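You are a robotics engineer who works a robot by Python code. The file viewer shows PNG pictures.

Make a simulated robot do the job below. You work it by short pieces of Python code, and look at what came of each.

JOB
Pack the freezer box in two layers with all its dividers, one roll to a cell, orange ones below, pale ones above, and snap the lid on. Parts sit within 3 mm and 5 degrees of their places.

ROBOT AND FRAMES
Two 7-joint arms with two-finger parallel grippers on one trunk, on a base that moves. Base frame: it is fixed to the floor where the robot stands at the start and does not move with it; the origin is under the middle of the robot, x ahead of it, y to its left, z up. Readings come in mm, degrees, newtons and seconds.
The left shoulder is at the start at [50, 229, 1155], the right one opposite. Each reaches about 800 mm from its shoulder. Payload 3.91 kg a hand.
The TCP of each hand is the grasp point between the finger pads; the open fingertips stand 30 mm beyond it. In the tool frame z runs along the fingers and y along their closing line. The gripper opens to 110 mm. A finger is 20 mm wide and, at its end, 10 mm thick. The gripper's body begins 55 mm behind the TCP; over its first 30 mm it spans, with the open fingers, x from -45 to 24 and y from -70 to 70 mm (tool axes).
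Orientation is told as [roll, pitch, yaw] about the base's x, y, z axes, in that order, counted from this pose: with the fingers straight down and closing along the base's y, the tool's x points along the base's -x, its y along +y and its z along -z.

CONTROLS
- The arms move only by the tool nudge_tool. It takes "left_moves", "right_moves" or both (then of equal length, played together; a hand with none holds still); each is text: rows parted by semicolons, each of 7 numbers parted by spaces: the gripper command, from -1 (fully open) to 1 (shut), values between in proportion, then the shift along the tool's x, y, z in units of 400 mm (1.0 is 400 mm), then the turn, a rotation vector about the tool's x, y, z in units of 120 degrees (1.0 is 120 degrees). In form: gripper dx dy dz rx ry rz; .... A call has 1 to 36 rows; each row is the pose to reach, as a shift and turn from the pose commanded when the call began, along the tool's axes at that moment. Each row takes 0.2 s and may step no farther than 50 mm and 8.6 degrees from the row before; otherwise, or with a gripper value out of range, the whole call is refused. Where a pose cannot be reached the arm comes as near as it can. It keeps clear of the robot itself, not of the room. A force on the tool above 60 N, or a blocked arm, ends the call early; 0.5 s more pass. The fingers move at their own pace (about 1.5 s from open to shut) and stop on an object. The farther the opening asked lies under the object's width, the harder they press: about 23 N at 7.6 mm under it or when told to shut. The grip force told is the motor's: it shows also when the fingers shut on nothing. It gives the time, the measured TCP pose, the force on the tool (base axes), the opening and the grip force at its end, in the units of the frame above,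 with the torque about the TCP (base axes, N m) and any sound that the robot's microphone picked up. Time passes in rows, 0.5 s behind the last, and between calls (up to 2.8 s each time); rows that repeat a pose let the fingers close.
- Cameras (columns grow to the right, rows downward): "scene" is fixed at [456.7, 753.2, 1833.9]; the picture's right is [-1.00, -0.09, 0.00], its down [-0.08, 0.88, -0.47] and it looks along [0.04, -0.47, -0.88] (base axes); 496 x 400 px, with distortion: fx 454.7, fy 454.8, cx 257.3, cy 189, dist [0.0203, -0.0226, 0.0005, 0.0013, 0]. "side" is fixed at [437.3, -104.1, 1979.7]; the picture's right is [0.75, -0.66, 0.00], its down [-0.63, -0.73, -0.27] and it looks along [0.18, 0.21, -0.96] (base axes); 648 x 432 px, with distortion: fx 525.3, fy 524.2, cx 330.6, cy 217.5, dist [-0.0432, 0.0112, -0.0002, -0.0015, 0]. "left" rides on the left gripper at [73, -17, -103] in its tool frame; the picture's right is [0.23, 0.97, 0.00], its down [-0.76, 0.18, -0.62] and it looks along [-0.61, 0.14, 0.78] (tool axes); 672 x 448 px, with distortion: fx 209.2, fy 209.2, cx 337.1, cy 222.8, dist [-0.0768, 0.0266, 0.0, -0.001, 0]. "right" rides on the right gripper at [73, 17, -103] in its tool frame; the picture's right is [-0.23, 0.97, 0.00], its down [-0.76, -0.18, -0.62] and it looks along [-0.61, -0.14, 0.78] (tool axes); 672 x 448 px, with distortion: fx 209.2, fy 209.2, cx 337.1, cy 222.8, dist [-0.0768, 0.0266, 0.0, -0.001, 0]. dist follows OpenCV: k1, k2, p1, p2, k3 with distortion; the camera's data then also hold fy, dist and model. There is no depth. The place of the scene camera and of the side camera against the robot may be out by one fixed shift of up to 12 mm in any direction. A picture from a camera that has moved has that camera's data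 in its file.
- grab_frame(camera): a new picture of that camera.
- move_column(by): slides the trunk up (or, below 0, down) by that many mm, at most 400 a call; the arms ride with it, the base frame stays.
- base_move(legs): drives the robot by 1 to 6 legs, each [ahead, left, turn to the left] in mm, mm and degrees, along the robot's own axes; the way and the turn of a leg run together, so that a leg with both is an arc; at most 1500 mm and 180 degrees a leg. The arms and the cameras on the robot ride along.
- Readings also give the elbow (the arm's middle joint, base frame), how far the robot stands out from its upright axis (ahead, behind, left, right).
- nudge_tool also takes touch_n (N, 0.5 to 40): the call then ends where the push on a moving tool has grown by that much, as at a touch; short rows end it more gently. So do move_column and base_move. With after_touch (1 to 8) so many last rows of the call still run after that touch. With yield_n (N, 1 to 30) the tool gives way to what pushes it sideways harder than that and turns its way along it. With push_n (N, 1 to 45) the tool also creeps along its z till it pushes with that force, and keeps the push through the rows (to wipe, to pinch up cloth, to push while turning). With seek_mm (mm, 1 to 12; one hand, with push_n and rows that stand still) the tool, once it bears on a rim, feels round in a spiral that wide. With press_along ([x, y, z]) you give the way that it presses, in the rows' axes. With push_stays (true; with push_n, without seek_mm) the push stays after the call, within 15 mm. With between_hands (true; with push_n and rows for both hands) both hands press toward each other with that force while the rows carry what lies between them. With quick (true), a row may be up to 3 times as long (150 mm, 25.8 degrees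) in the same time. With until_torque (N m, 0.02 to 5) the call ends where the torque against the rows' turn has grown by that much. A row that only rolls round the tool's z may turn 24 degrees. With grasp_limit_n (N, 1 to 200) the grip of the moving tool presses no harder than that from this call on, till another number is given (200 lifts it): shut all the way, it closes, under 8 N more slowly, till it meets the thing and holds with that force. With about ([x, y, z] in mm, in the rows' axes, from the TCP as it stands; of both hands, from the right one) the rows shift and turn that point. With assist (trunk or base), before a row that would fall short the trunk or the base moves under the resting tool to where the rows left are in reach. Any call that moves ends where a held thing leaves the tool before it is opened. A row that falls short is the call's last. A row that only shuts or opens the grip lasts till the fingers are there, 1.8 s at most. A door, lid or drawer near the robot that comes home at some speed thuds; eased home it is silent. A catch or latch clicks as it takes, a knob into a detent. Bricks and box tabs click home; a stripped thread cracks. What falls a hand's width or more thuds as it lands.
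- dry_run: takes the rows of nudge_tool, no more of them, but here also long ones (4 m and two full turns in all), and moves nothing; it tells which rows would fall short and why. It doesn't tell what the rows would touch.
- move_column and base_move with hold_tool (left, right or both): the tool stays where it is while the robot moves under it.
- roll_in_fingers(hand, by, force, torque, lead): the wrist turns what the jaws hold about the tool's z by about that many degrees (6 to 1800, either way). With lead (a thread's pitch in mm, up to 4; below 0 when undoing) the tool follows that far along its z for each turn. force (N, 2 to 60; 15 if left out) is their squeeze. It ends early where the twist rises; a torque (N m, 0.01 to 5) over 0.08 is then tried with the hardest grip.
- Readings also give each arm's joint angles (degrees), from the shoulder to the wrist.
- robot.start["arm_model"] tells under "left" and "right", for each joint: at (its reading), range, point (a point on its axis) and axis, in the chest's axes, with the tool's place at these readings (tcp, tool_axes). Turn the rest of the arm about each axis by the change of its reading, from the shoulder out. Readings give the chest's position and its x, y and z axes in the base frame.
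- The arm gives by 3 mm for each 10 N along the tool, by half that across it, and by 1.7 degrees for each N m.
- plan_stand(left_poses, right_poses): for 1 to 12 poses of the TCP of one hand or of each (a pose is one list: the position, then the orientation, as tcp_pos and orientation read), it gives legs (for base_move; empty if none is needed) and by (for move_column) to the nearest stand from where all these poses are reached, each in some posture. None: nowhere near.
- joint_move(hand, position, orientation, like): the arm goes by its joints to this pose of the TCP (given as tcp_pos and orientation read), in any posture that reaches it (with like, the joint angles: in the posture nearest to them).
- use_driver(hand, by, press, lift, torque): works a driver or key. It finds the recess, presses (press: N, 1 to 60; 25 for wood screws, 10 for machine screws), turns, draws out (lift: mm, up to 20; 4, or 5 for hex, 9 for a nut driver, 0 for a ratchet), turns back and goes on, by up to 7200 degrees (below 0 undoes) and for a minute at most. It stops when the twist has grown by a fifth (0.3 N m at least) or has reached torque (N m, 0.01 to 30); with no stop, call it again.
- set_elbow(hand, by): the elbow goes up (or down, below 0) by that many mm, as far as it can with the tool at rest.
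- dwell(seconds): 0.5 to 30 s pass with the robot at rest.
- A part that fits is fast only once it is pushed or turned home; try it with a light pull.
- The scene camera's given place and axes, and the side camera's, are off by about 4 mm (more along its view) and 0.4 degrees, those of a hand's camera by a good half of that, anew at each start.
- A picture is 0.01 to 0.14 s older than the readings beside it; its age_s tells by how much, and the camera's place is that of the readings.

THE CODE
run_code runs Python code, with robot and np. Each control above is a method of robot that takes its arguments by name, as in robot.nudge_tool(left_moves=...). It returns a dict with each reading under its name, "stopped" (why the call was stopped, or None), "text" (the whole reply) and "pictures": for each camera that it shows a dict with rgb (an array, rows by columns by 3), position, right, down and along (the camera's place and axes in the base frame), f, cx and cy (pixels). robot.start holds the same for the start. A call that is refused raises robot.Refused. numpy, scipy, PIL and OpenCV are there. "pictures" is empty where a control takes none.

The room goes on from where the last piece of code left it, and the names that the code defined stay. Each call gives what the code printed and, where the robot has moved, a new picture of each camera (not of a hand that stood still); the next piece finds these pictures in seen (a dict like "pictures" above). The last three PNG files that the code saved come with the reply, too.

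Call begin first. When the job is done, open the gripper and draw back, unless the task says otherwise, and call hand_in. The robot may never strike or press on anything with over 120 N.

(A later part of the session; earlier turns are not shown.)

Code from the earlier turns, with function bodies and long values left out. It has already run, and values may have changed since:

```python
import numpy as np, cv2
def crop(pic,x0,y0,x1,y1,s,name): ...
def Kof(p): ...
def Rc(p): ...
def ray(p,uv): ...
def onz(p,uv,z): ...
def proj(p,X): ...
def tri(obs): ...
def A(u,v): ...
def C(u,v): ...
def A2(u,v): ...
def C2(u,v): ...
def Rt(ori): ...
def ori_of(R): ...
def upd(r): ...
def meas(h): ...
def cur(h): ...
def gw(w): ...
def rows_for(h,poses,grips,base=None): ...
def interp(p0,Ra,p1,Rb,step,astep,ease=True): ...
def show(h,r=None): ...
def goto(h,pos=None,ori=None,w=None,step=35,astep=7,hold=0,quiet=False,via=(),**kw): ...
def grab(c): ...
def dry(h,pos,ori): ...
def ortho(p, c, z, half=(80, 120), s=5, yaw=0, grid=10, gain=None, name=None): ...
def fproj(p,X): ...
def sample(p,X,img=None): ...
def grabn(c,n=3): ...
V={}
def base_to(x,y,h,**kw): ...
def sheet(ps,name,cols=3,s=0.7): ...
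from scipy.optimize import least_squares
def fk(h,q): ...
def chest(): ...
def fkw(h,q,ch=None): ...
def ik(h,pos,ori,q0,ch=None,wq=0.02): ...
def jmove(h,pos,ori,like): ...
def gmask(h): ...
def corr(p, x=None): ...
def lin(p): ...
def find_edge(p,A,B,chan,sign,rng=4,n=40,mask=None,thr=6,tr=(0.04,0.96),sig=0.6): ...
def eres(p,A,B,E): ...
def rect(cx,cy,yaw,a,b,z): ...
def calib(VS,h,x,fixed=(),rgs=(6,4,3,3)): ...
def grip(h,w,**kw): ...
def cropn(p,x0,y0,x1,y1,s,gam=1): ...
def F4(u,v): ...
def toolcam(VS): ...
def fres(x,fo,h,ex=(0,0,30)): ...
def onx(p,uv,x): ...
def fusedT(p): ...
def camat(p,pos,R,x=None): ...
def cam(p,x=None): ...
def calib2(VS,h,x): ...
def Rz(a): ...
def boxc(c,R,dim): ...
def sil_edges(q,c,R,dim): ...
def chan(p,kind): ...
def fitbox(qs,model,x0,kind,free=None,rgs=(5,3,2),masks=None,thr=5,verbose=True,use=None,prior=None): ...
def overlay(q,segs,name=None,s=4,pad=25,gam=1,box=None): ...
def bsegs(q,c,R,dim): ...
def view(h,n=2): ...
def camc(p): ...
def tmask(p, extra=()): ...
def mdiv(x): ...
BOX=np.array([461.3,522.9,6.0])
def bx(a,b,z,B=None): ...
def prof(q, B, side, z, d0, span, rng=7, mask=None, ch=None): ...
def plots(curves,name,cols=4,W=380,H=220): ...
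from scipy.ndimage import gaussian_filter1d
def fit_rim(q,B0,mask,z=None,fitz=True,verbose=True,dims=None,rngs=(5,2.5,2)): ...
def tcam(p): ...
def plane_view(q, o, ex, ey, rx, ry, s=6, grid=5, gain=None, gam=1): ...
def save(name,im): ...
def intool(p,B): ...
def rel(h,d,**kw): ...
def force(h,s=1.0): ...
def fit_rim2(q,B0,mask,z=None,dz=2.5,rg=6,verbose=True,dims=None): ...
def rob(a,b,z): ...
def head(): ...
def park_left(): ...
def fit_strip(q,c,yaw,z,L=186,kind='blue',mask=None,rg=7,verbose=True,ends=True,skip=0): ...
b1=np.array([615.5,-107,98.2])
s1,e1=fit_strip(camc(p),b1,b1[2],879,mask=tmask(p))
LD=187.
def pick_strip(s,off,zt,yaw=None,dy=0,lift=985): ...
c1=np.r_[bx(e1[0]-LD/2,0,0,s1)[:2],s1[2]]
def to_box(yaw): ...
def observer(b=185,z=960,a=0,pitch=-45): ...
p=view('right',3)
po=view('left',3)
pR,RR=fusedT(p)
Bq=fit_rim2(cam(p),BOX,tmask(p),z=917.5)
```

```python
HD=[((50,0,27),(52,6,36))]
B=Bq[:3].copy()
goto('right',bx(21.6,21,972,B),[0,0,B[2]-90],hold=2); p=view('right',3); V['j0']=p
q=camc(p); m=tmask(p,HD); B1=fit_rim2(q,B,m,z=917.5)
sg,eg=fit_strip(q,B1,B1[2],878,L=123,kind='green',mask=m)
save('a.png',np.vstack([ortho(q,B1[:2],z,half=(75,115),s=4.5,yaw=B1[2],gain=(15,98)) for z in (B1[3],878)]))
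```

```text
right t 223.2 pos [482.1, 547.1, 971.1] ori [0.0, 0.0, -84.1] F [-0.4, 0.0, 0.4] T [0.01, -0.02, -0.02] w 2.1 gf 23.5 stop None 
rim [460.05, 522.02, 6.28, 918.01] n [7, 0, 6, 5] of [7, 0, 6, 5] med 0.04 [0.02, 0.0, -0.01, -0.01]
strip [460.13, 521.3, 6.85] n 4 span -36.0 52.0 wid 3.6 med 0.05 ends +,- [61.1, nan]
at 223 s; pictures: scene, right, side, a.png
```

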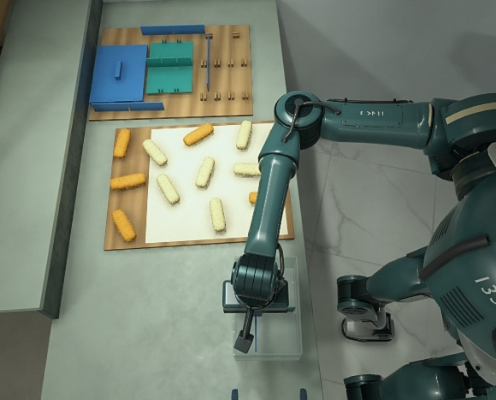

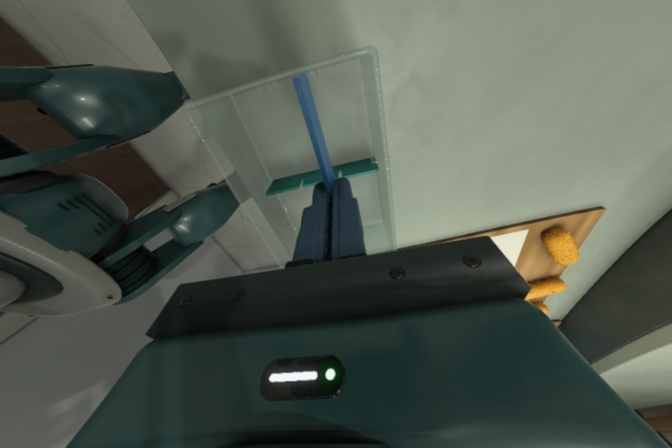

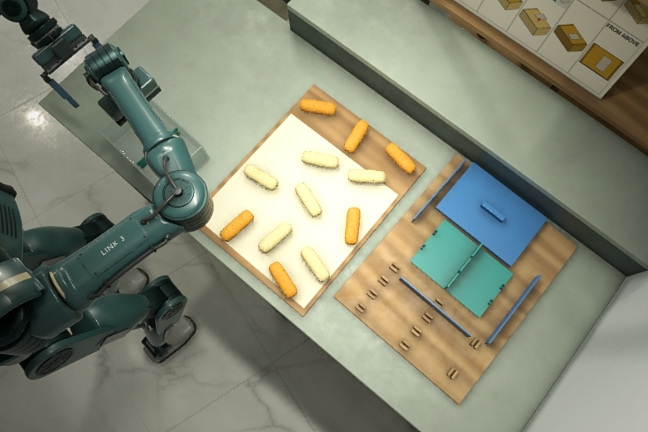

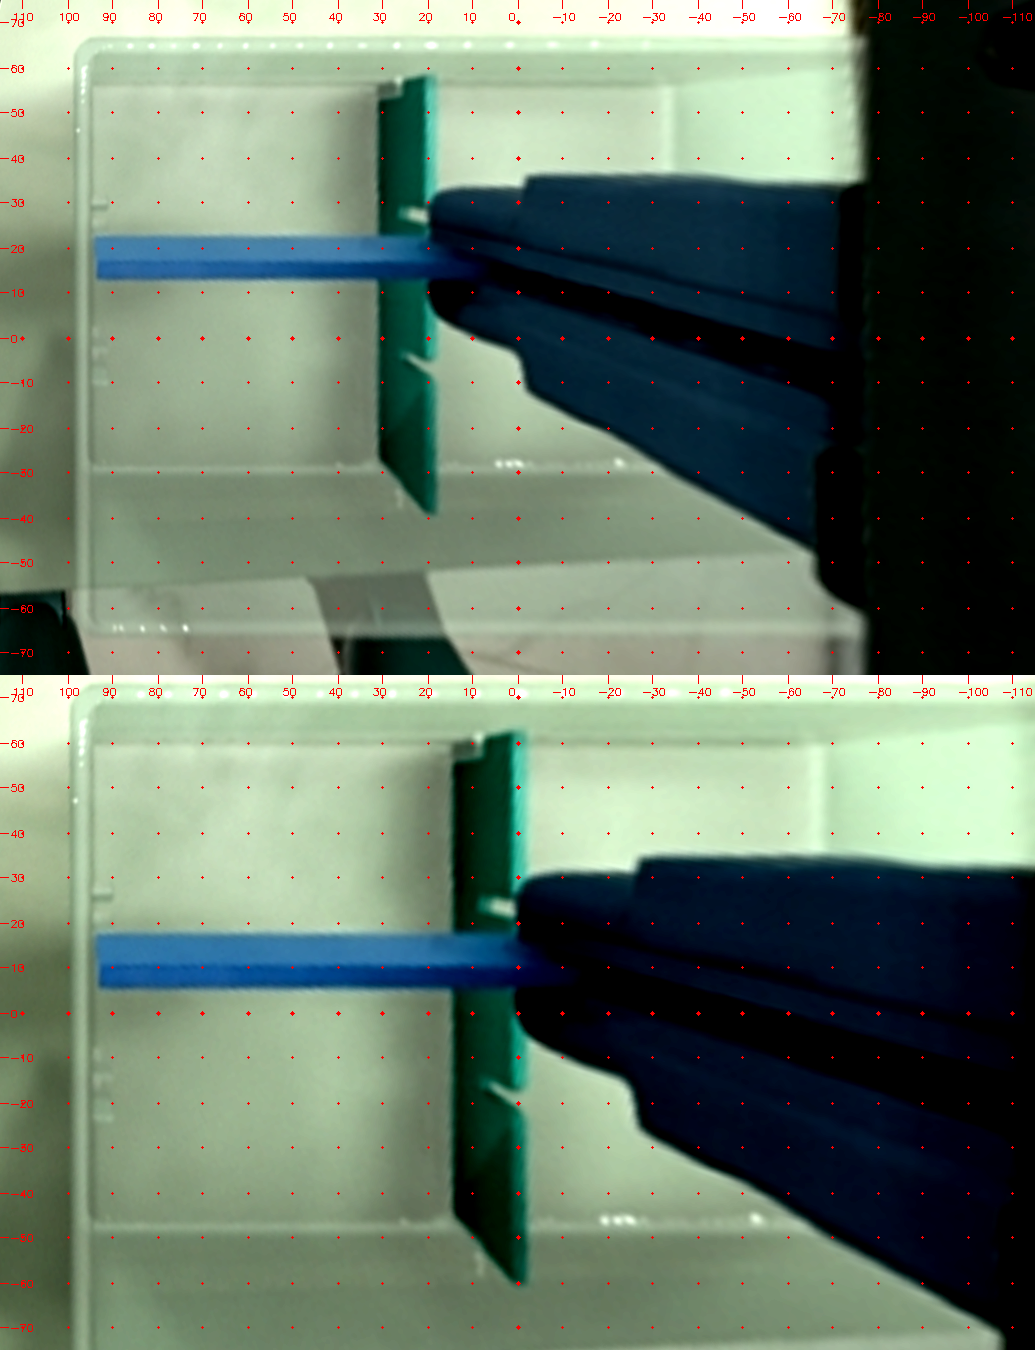

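```python
def lower_long(B,a,b,zpre,zend,zr=917.5,touch=4):
    goto('right',bx(a,b,966,B),[0,0,B[2]-90],hold=1,quiet=True)
    r=goto('right',bx(a,b,952,B),step=4,touch_n=2.5,quiet=True)
    if r['stopped']: show('right'); return None
    r=goto('right',bx(a,b,zpre,B),step=7,touch_n=3,hold=1)
    if r['stopped']: return None
    p=view('right',3); V['j1']=p; q=camc(p); m=tmask(p,HD); B2=fit_rim2(q,B,m,z=zr,rg=3)
    save('a.png',np.vstack([ortho(q,B2[:2],z,half=(75,115),s=4.5,yaw=B2[2],gain=(15,98)) for z in (B2[3],zpre-48)]))
    return B2
B2=lower_long(B1,22.0,20.9,926,0)
V['o5']=view('left',3); save('b.png',cropn(V['o5'],250,95,420,235,7))
```

```text
right t 226.4 pos [479.4, 547.4, 925.4] ori [-0.1, 0.1, -83.5] F [-0.3, 0.1, -0.6] T [0.01, 0.0, -0.03] w 2.1 gf 22.8 stop None 
rim [460.6, 521.65, 6.04, 918.9] n [5, 0, 4, 5] of [5, 0, 5, 5] med 0.03 [0.02, 0.0, -0.02, -0.02]
at 226 s; pictures: scene, right, side, a.png, b.png
```

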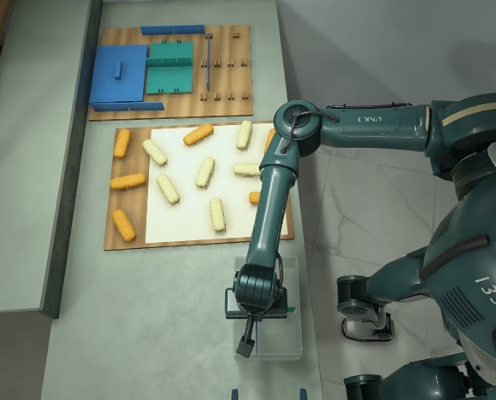

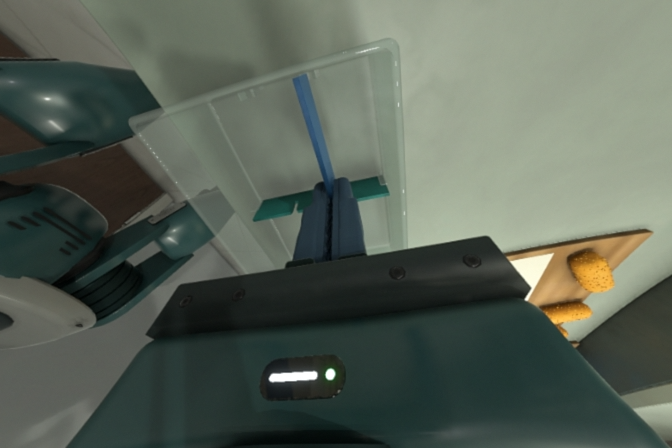

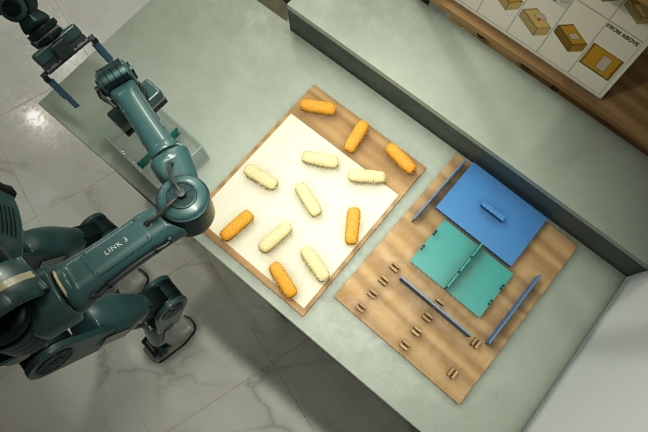

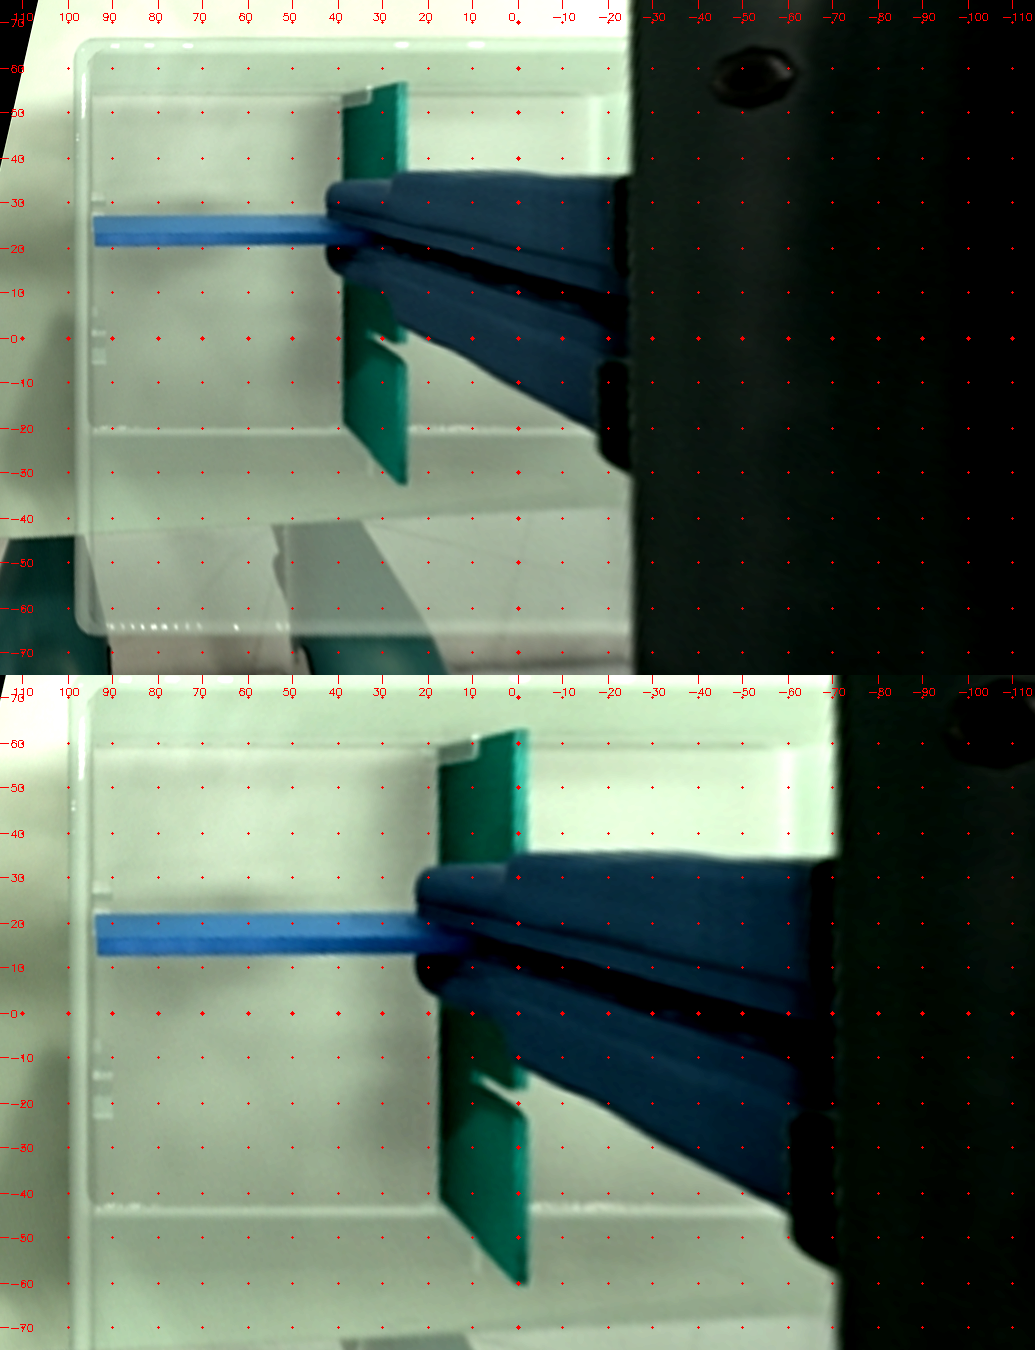

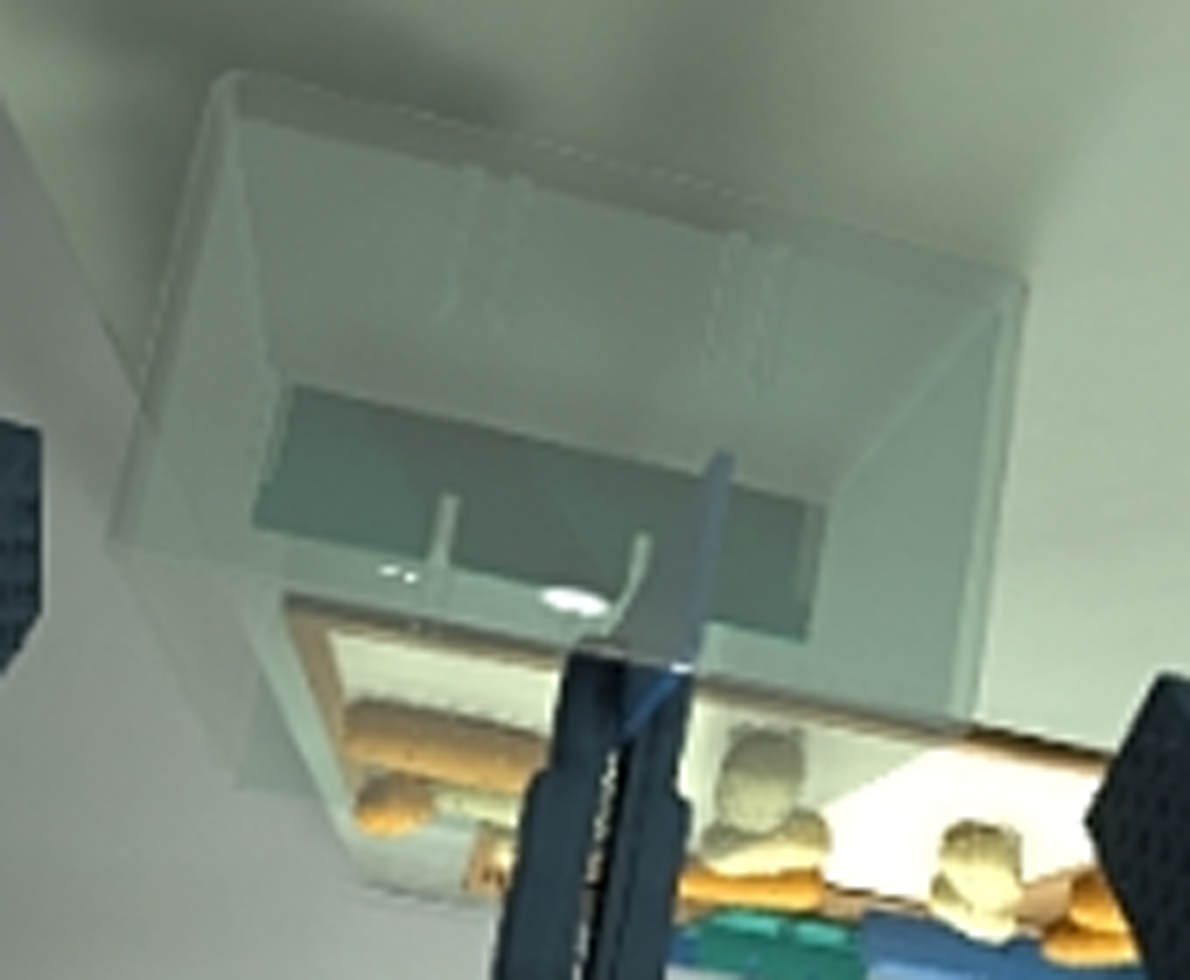

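```python
B=np.array([460.5,521.6,6.12])
goto('right',bx(22.0,20.8,924,B),[0,0,B[2]-90],hold=1,quiet=True)
r=goto('right',bx(22.0,20.8,882,B),step=2.5,touch_n=4); force('right',1.5)
V['o5']=view('left',3); save('b.png',cropn(V['o5'],250,95,420,235,7))
```

```text
right t 230.7 pos [480.6, 546.0, 888.2] ori [0.1, -0.2, -83.9] F [-0.2, 0.6, 0.1] T [-0.03, 0.03, 0.0] w 2.1 gf 23.0 stop stopped in row 16 (right hand): the force on the tool changed by as much as was asked; the commanded pose now lies on the row's line, as far along as the tool got 
mean F [0.0, 0.1, 0.2] T [0.0, -0.01, 0.03] pos [480.6, 545.9, 888.2]
at 232 s; pictures: scene, right, side, b.png
```

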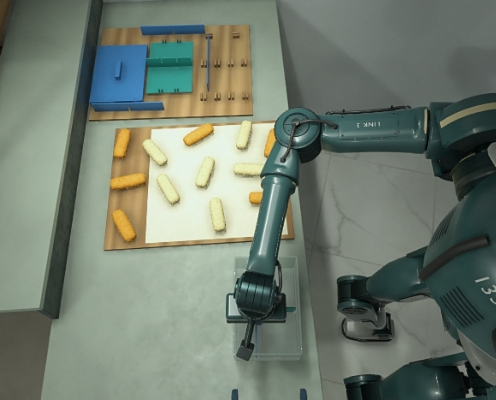

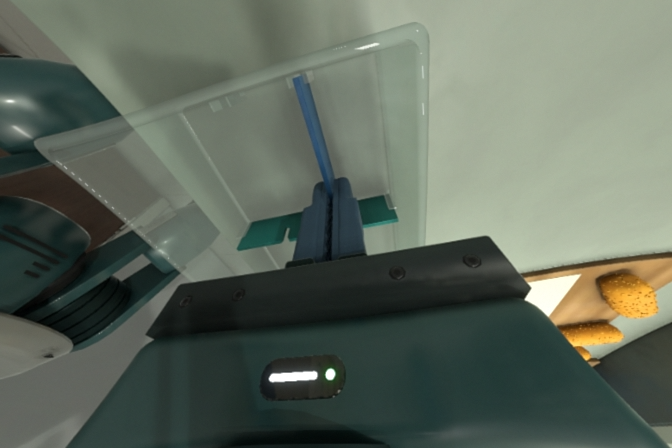

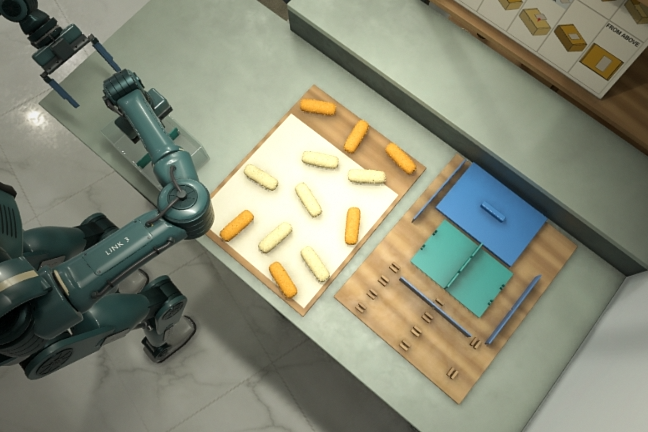

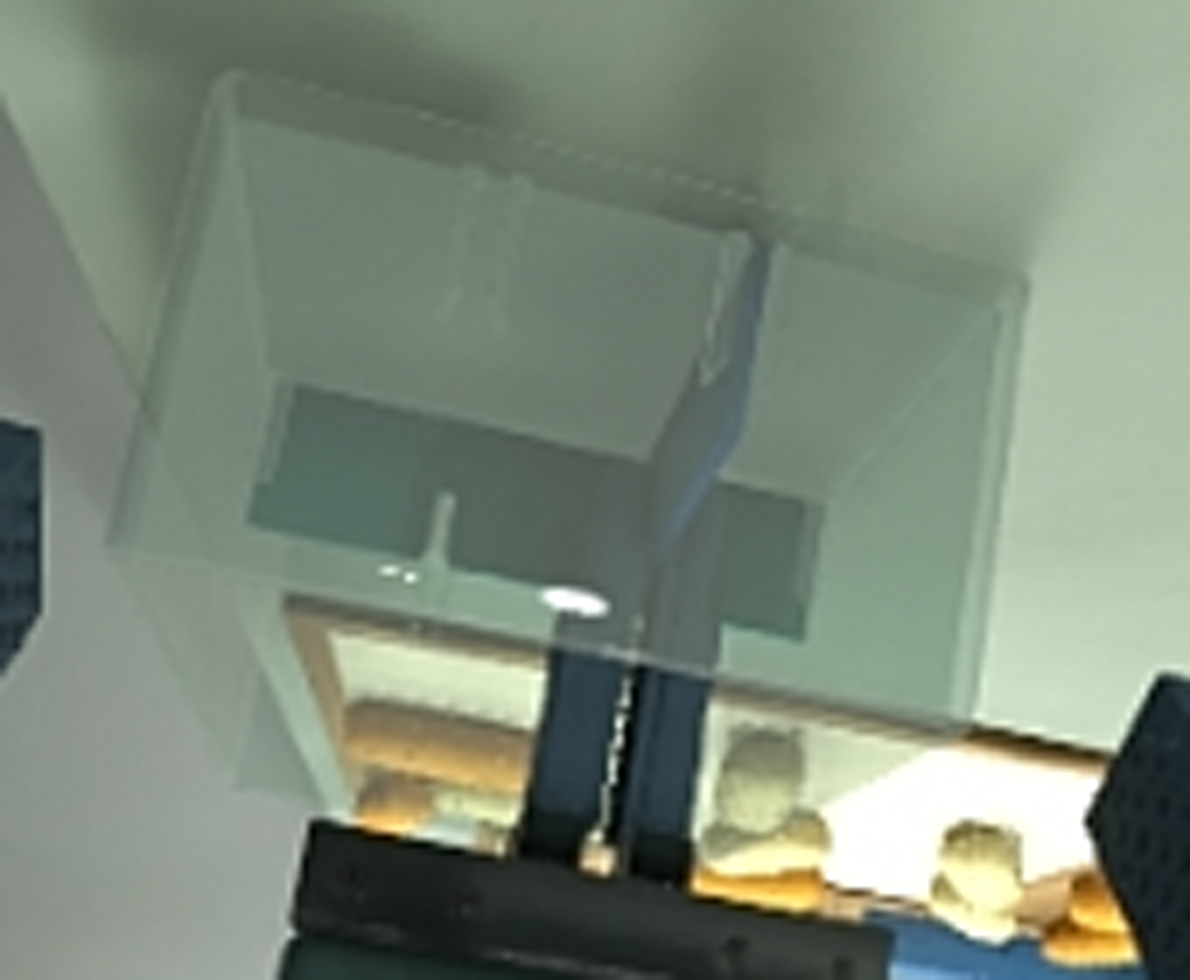

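```python
def release_up(w=14,z=985):
    grip('right',w,n=4)
    r=rel('right',[0,0,28],step=8,touch_n=5,quiet=True)
    if r['stopped']: show('right'); return False
    goto('right',np.r_[cur('right')[0][:2],z],quiet=True); return True
def check_box(name='a.png',zs=(878,),yaw=-174):
    goto('right',bx(-35,0,1000),[0,0,yaw],w=110,hold=2,quiet=True); p=view('right',3); V['chk']=p; q=cam(p)
    Bq=fit_rim2(q,BOX,tmask(p),z=917.5)
    save(name,np.vstack([ortho(q,Bq[:2],z,half=(75,115),s=5,yaw=Bq[2],gain=(3,99)) for z in zs])); return Bq
def to_parts(x=90,y=150,h=9,yaw=-84):
    park_left()
    goto('right',rob(400,-150,1060),[0,0,yaw],via=[(np.r_[cur('right')[0][:2],1040],None)],quiet=True)
    base_to(x,y,h)
release_up(); Bq=check_box('c.png')
to_parts()
b2=np.array([686.3,-153.9,97.8])
goto('right',bx(20,0,950,b2),[0,0,b2[2]-180],w=40,via=[(bx(20,0,1040,b2),None)],hold=2); p=view('right',3); V['p1']=p
s1,e1=fit_strip(camc(p),b2,b2[2],879,L=LD,mask=tmask(p))
ortho(camc(p),s1[:2],879,half=(25,110),s=6,yaw=s1[2]-90,grid=5,name='a.png');
```

```text
right t 233.4 pos [480.6, 545.9, 888.2] ori [0.1, -0.2, -83.9] F [-0.7, -0.3, 0.0] T [0.0, 0.03, 0.0] w 14.3 gf 0.1 stop None 
rim [460.7, 523.4, 6.02, 917.6] n [3, 4, 7, 5] of [3, 4, 7, 5] med 0.05 [-0.02, 0.03, -0.02, -0.0]
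base [[5.56919424901357, -333.28641447772327, 0.0], [0, 0, 3.0305799276077225]] -> [90.1, 153.5, 9.2] [90.3, 154.0, 1182.1] [0.987, 0.1605, -0.0001] stop None out [471.0, 295.0, 589.0, 488.0]
right t 254.4 pos [684.5, -134.2, 948.8] ori [0.0, 0.2, -82.1] F [-0.4, -0.4, -0.5] T [-0.02, 0.01, 0.03] w 40.0 gf 0.1 stop None 
strip [686.11, -153.93, 97.82] n 21 span -76.0 84.0 wid 3.4 med 0.0 ends +,- [91.7, nan]
at 254 s; pictures: scene, right, left, side, c.png, a.png
```

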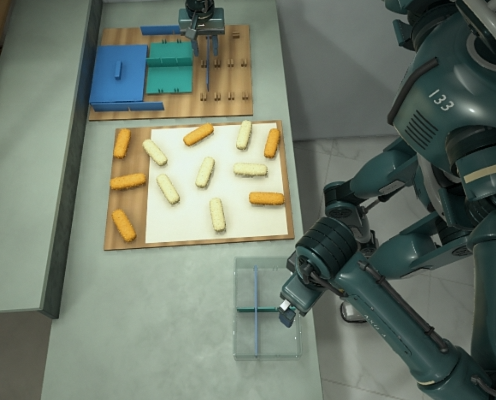

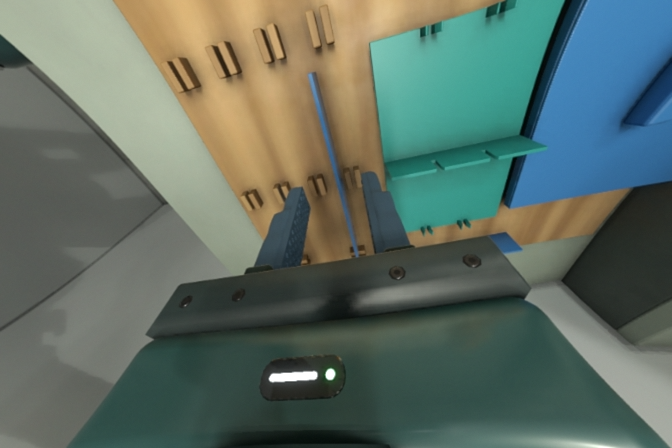

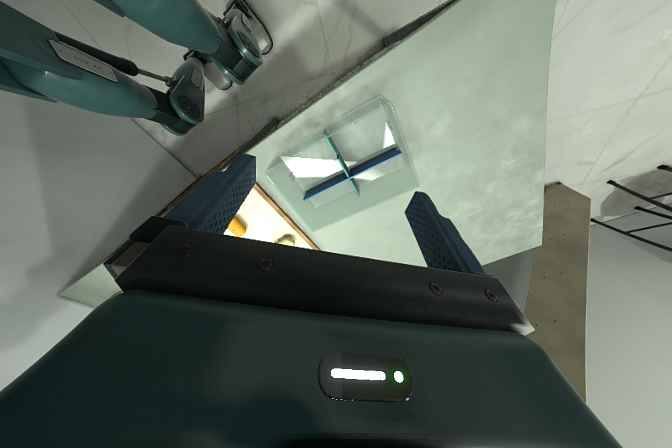

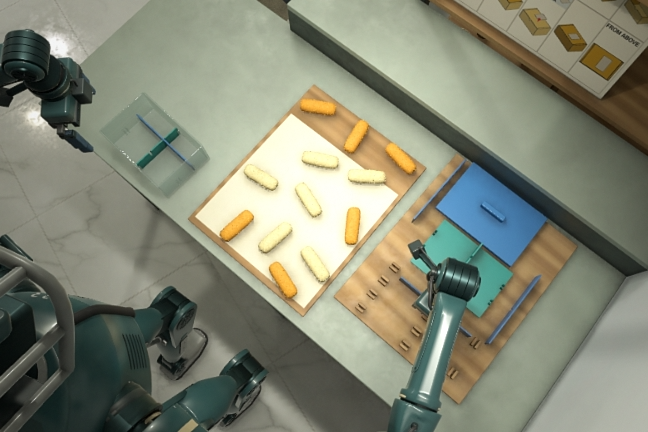

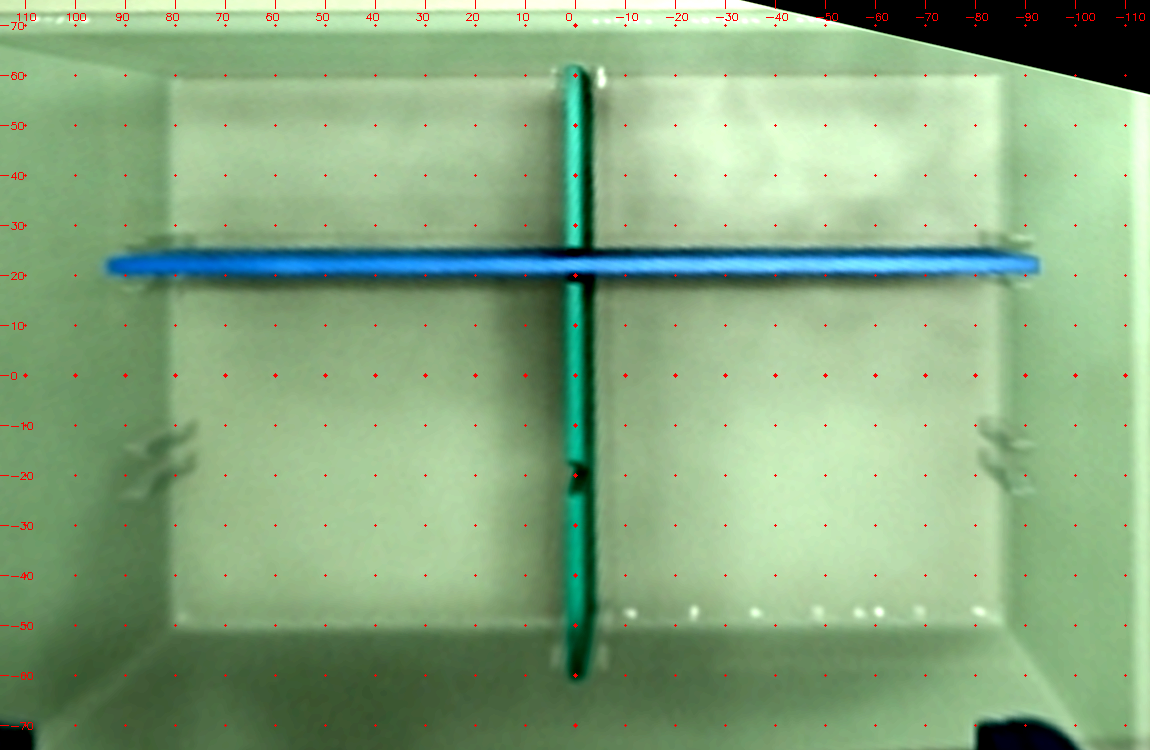

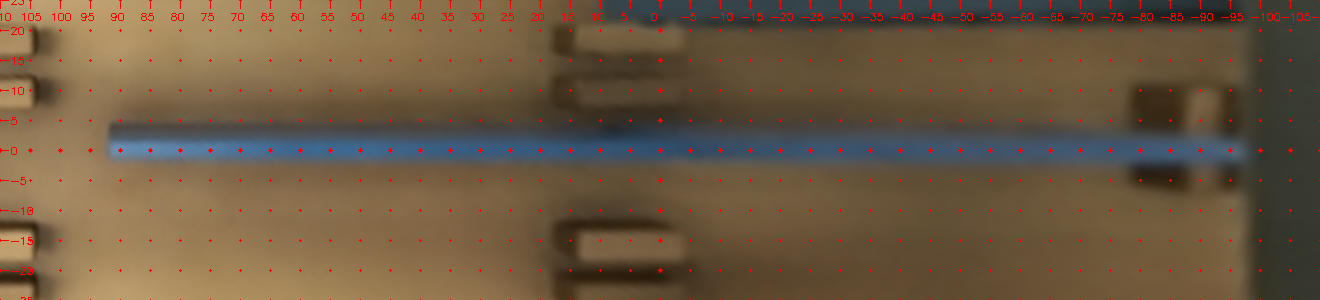

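```python
c1=np.r_[bx(e1[0]-LD/2,0,0,s1)[:2],s1[2]]
ok=pick_strip(c1,20,879,dy=0.2)
def held_strip(p):
    q=tcam(p); q2=dict(q)
    # flip the tool frame (z up) so that the strip fit can be used
    M=np.diag([1.,-1,-1]); q2['position']=M@q['position']
    for k in ('right','down','along'): q2[k]=M@q[k]
    s,e=fit_strip(q2,(50,0),0,-11,L=46,rg=3,verbose=False)
    y=-(s[1]-np.tan(np.radians(s[2]))*(s[0]-20)); print('held: near end x',np.round(s[0]+e[0],2),'y',np.round(y,2),'angle',np.round(-s[2],2)); return s[0]+e[0],y,-s[2]
hs=held_strip(V['pk2'])
if ok:
    to_box(-84); observer()
    B=BOX.copy(); B[:]=[460.7,522.6,6.12]
    goto('right',bx(-21,21,972,B),[0,0,B[2]-90],via=[(bx(-21,21,1050,B),None)],hold=2); p=view('right',3); V['j0']=p
    q=camc(p); m=tmask(p,HD); B1=fit_rim2(q,B,m,z=917.5); hs=held_strip(p)
    sb,eb=fit_strip(q,bx(21.5,0,0,B1),B1[2]+90,878,L=LD,mask=m)
    print(Rz(B1[2]).T@(np.r_[sb[:2]-B1[:2],0]))
    save('c.png',np.vstack([ortho(q,B1[:2],z,half=(75,115),s=4.5,yaw=B1[2],gain=(15,98)) for z in (B1[3],878)]))
```

```text
right t 256.8 pos [683.1, -135.9, 889.4] ori [-0.1, 0.2, -82.1] F [-0.2, -0.9, 0.3] T [0.03, 0.0, -0.02] w 22.2 gf 0.1 stop None 
right t 258.3 pos [684.7, -136.6, 889.2] ori [0.0, 0.2, -82.1] F [0.5, 0.2, 0.3] T [-0.02, -0.01, 0.03] w 2.1 gf 23.2 stop None 
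right t 259.8 pos [684.6, -135.0, 914.1] ori [0.0, 0.2, -82.0] F [-0.4, -0.4, -0.2] T [0.01, 0.01, -0.01] w 2.1 gf 23.5 stop None 
right t 261.0 pos [684.8, -136.7, 984.1] ori [-0.1, 0.2, -82.1] F [0.4, 0.5, -0.8] T [0.01, 0.01, 0.0] w 2.0 gf 22.7 stop None 
held: near end x 72.2 y -0.02 angle -1.43
base [[12.613946226240522, 328.0283042065144, 0.0], [0, 0, -3.2362487888530236]] -> [49.6, 479.7, 5.7] [51.3, 479.7, 1181.2] [0.9949, 0.1005, 0.0001] stop None out [456.0, 295.0, 589.0, 501.0]
right t 275.0 pos [438.6, 541.9, 970.8] ori [-0.1, -0.2, -84.2] F [-0.1, -0.1, 0.0] T [-0.01, -0.01, 0.01] w 2.0 gf 22.9 stop None 
rim [460.42, 522.0, 6.34, 917.54] n [7, 0, 2, 4] of [7, 0, 4, 4] med 0.03 [-0.01, 0.0, 0.46, 0.01]
held: near end x 71.8 y 5.68 angle -8.59
strip [481.72, 524.36, 96.45] n 21 span -76.0 84.0 wid 3.2 med 0.1 ends +,- [93.3, 89.7]
[21.4 -0.   0. ]
at 275 s; pictures: scene, right, left, side, a.png, b.png, c.png
```

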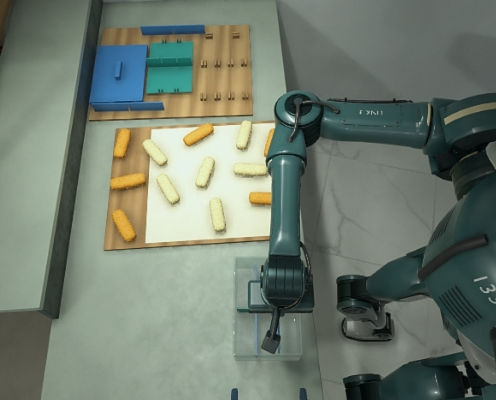

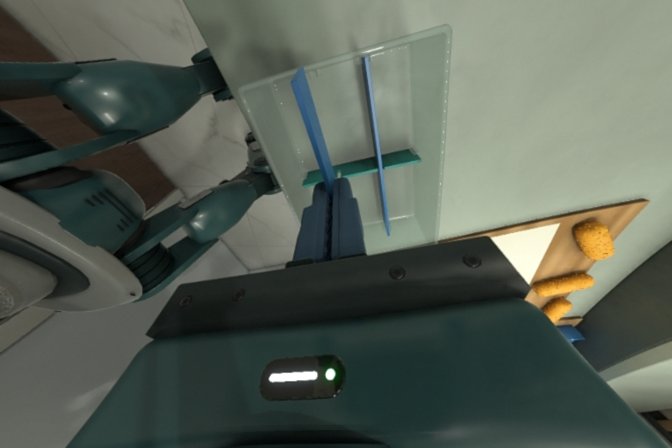

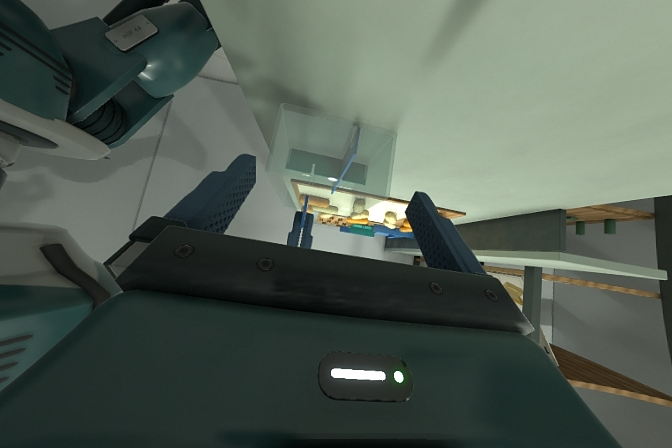

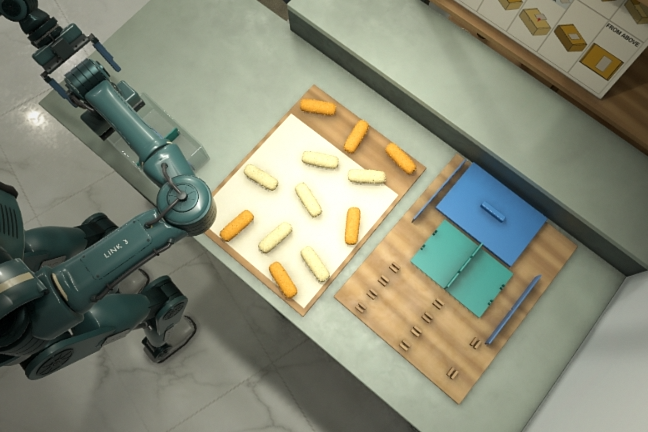

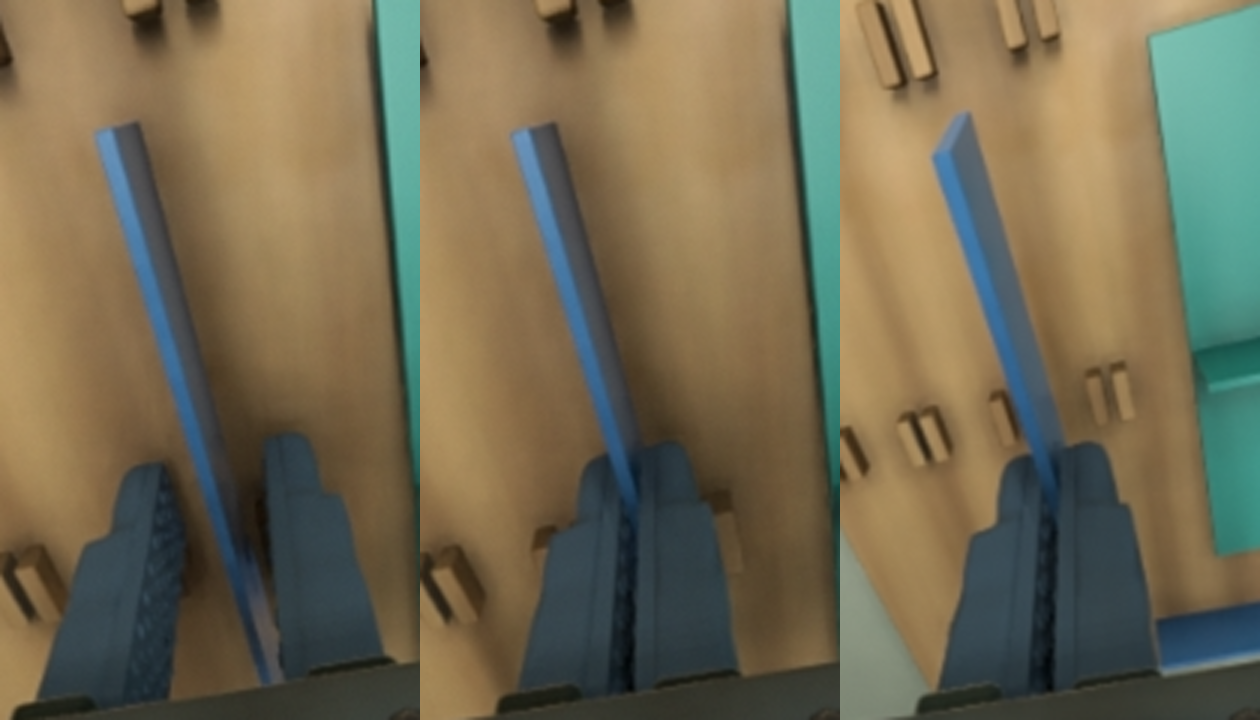

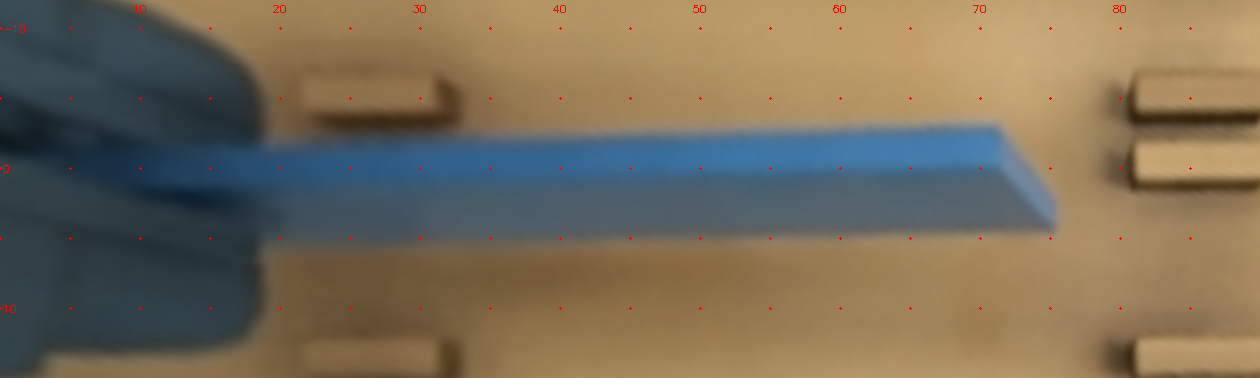

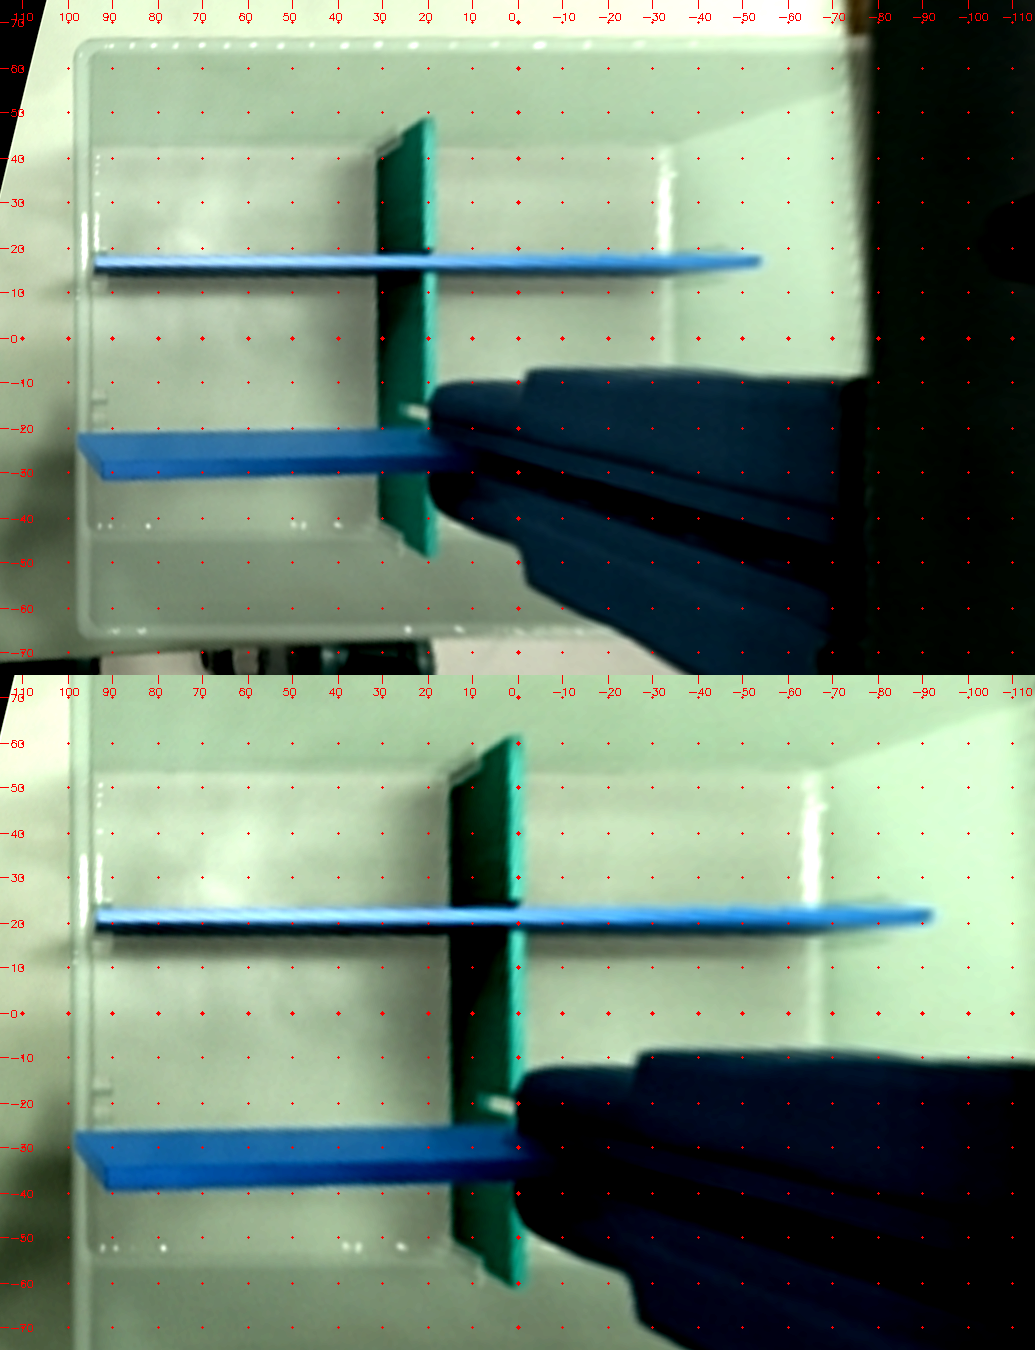

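```python
goto('right',np.r_[cur('right')[0][:2],1010],step=15)
goto('right',bx(10,0,995),[0,0,-174],hold=2)
observer(z=985,pitch=-55)
p=view('right',3); po=view('left',3)
pR,RR=fusedT(p)
save('b.png',plane_view(cam(po),pR,RR[:,0],RR[:,2],(-130,90),(-10,75),s=6))
save('a.png',np.hstack([cropn(k,260,30,400,270,3) for k in (V['pk2'],V['j0'],p)]))
```

```text
right t 276.3 pos [438.4, 542.5, 1009.8] ori [0.1, -0.2, -84.1] F [0.7, -0.2, -0.9] T [0.0, 0.03, -0.01] w 2.0 gf 23.1 stop None 
right t 279.8 pos [472.7, 523.7, 996.0] ori [-0.2, -0.3, -174.0] F [1.1, -0.3, -0.4] T [0.02, -0.04, -0.02] w 2.0 gf 22.4 stop None
at 283 s; pictures: scene, right, left, side, b.png, a.png
```

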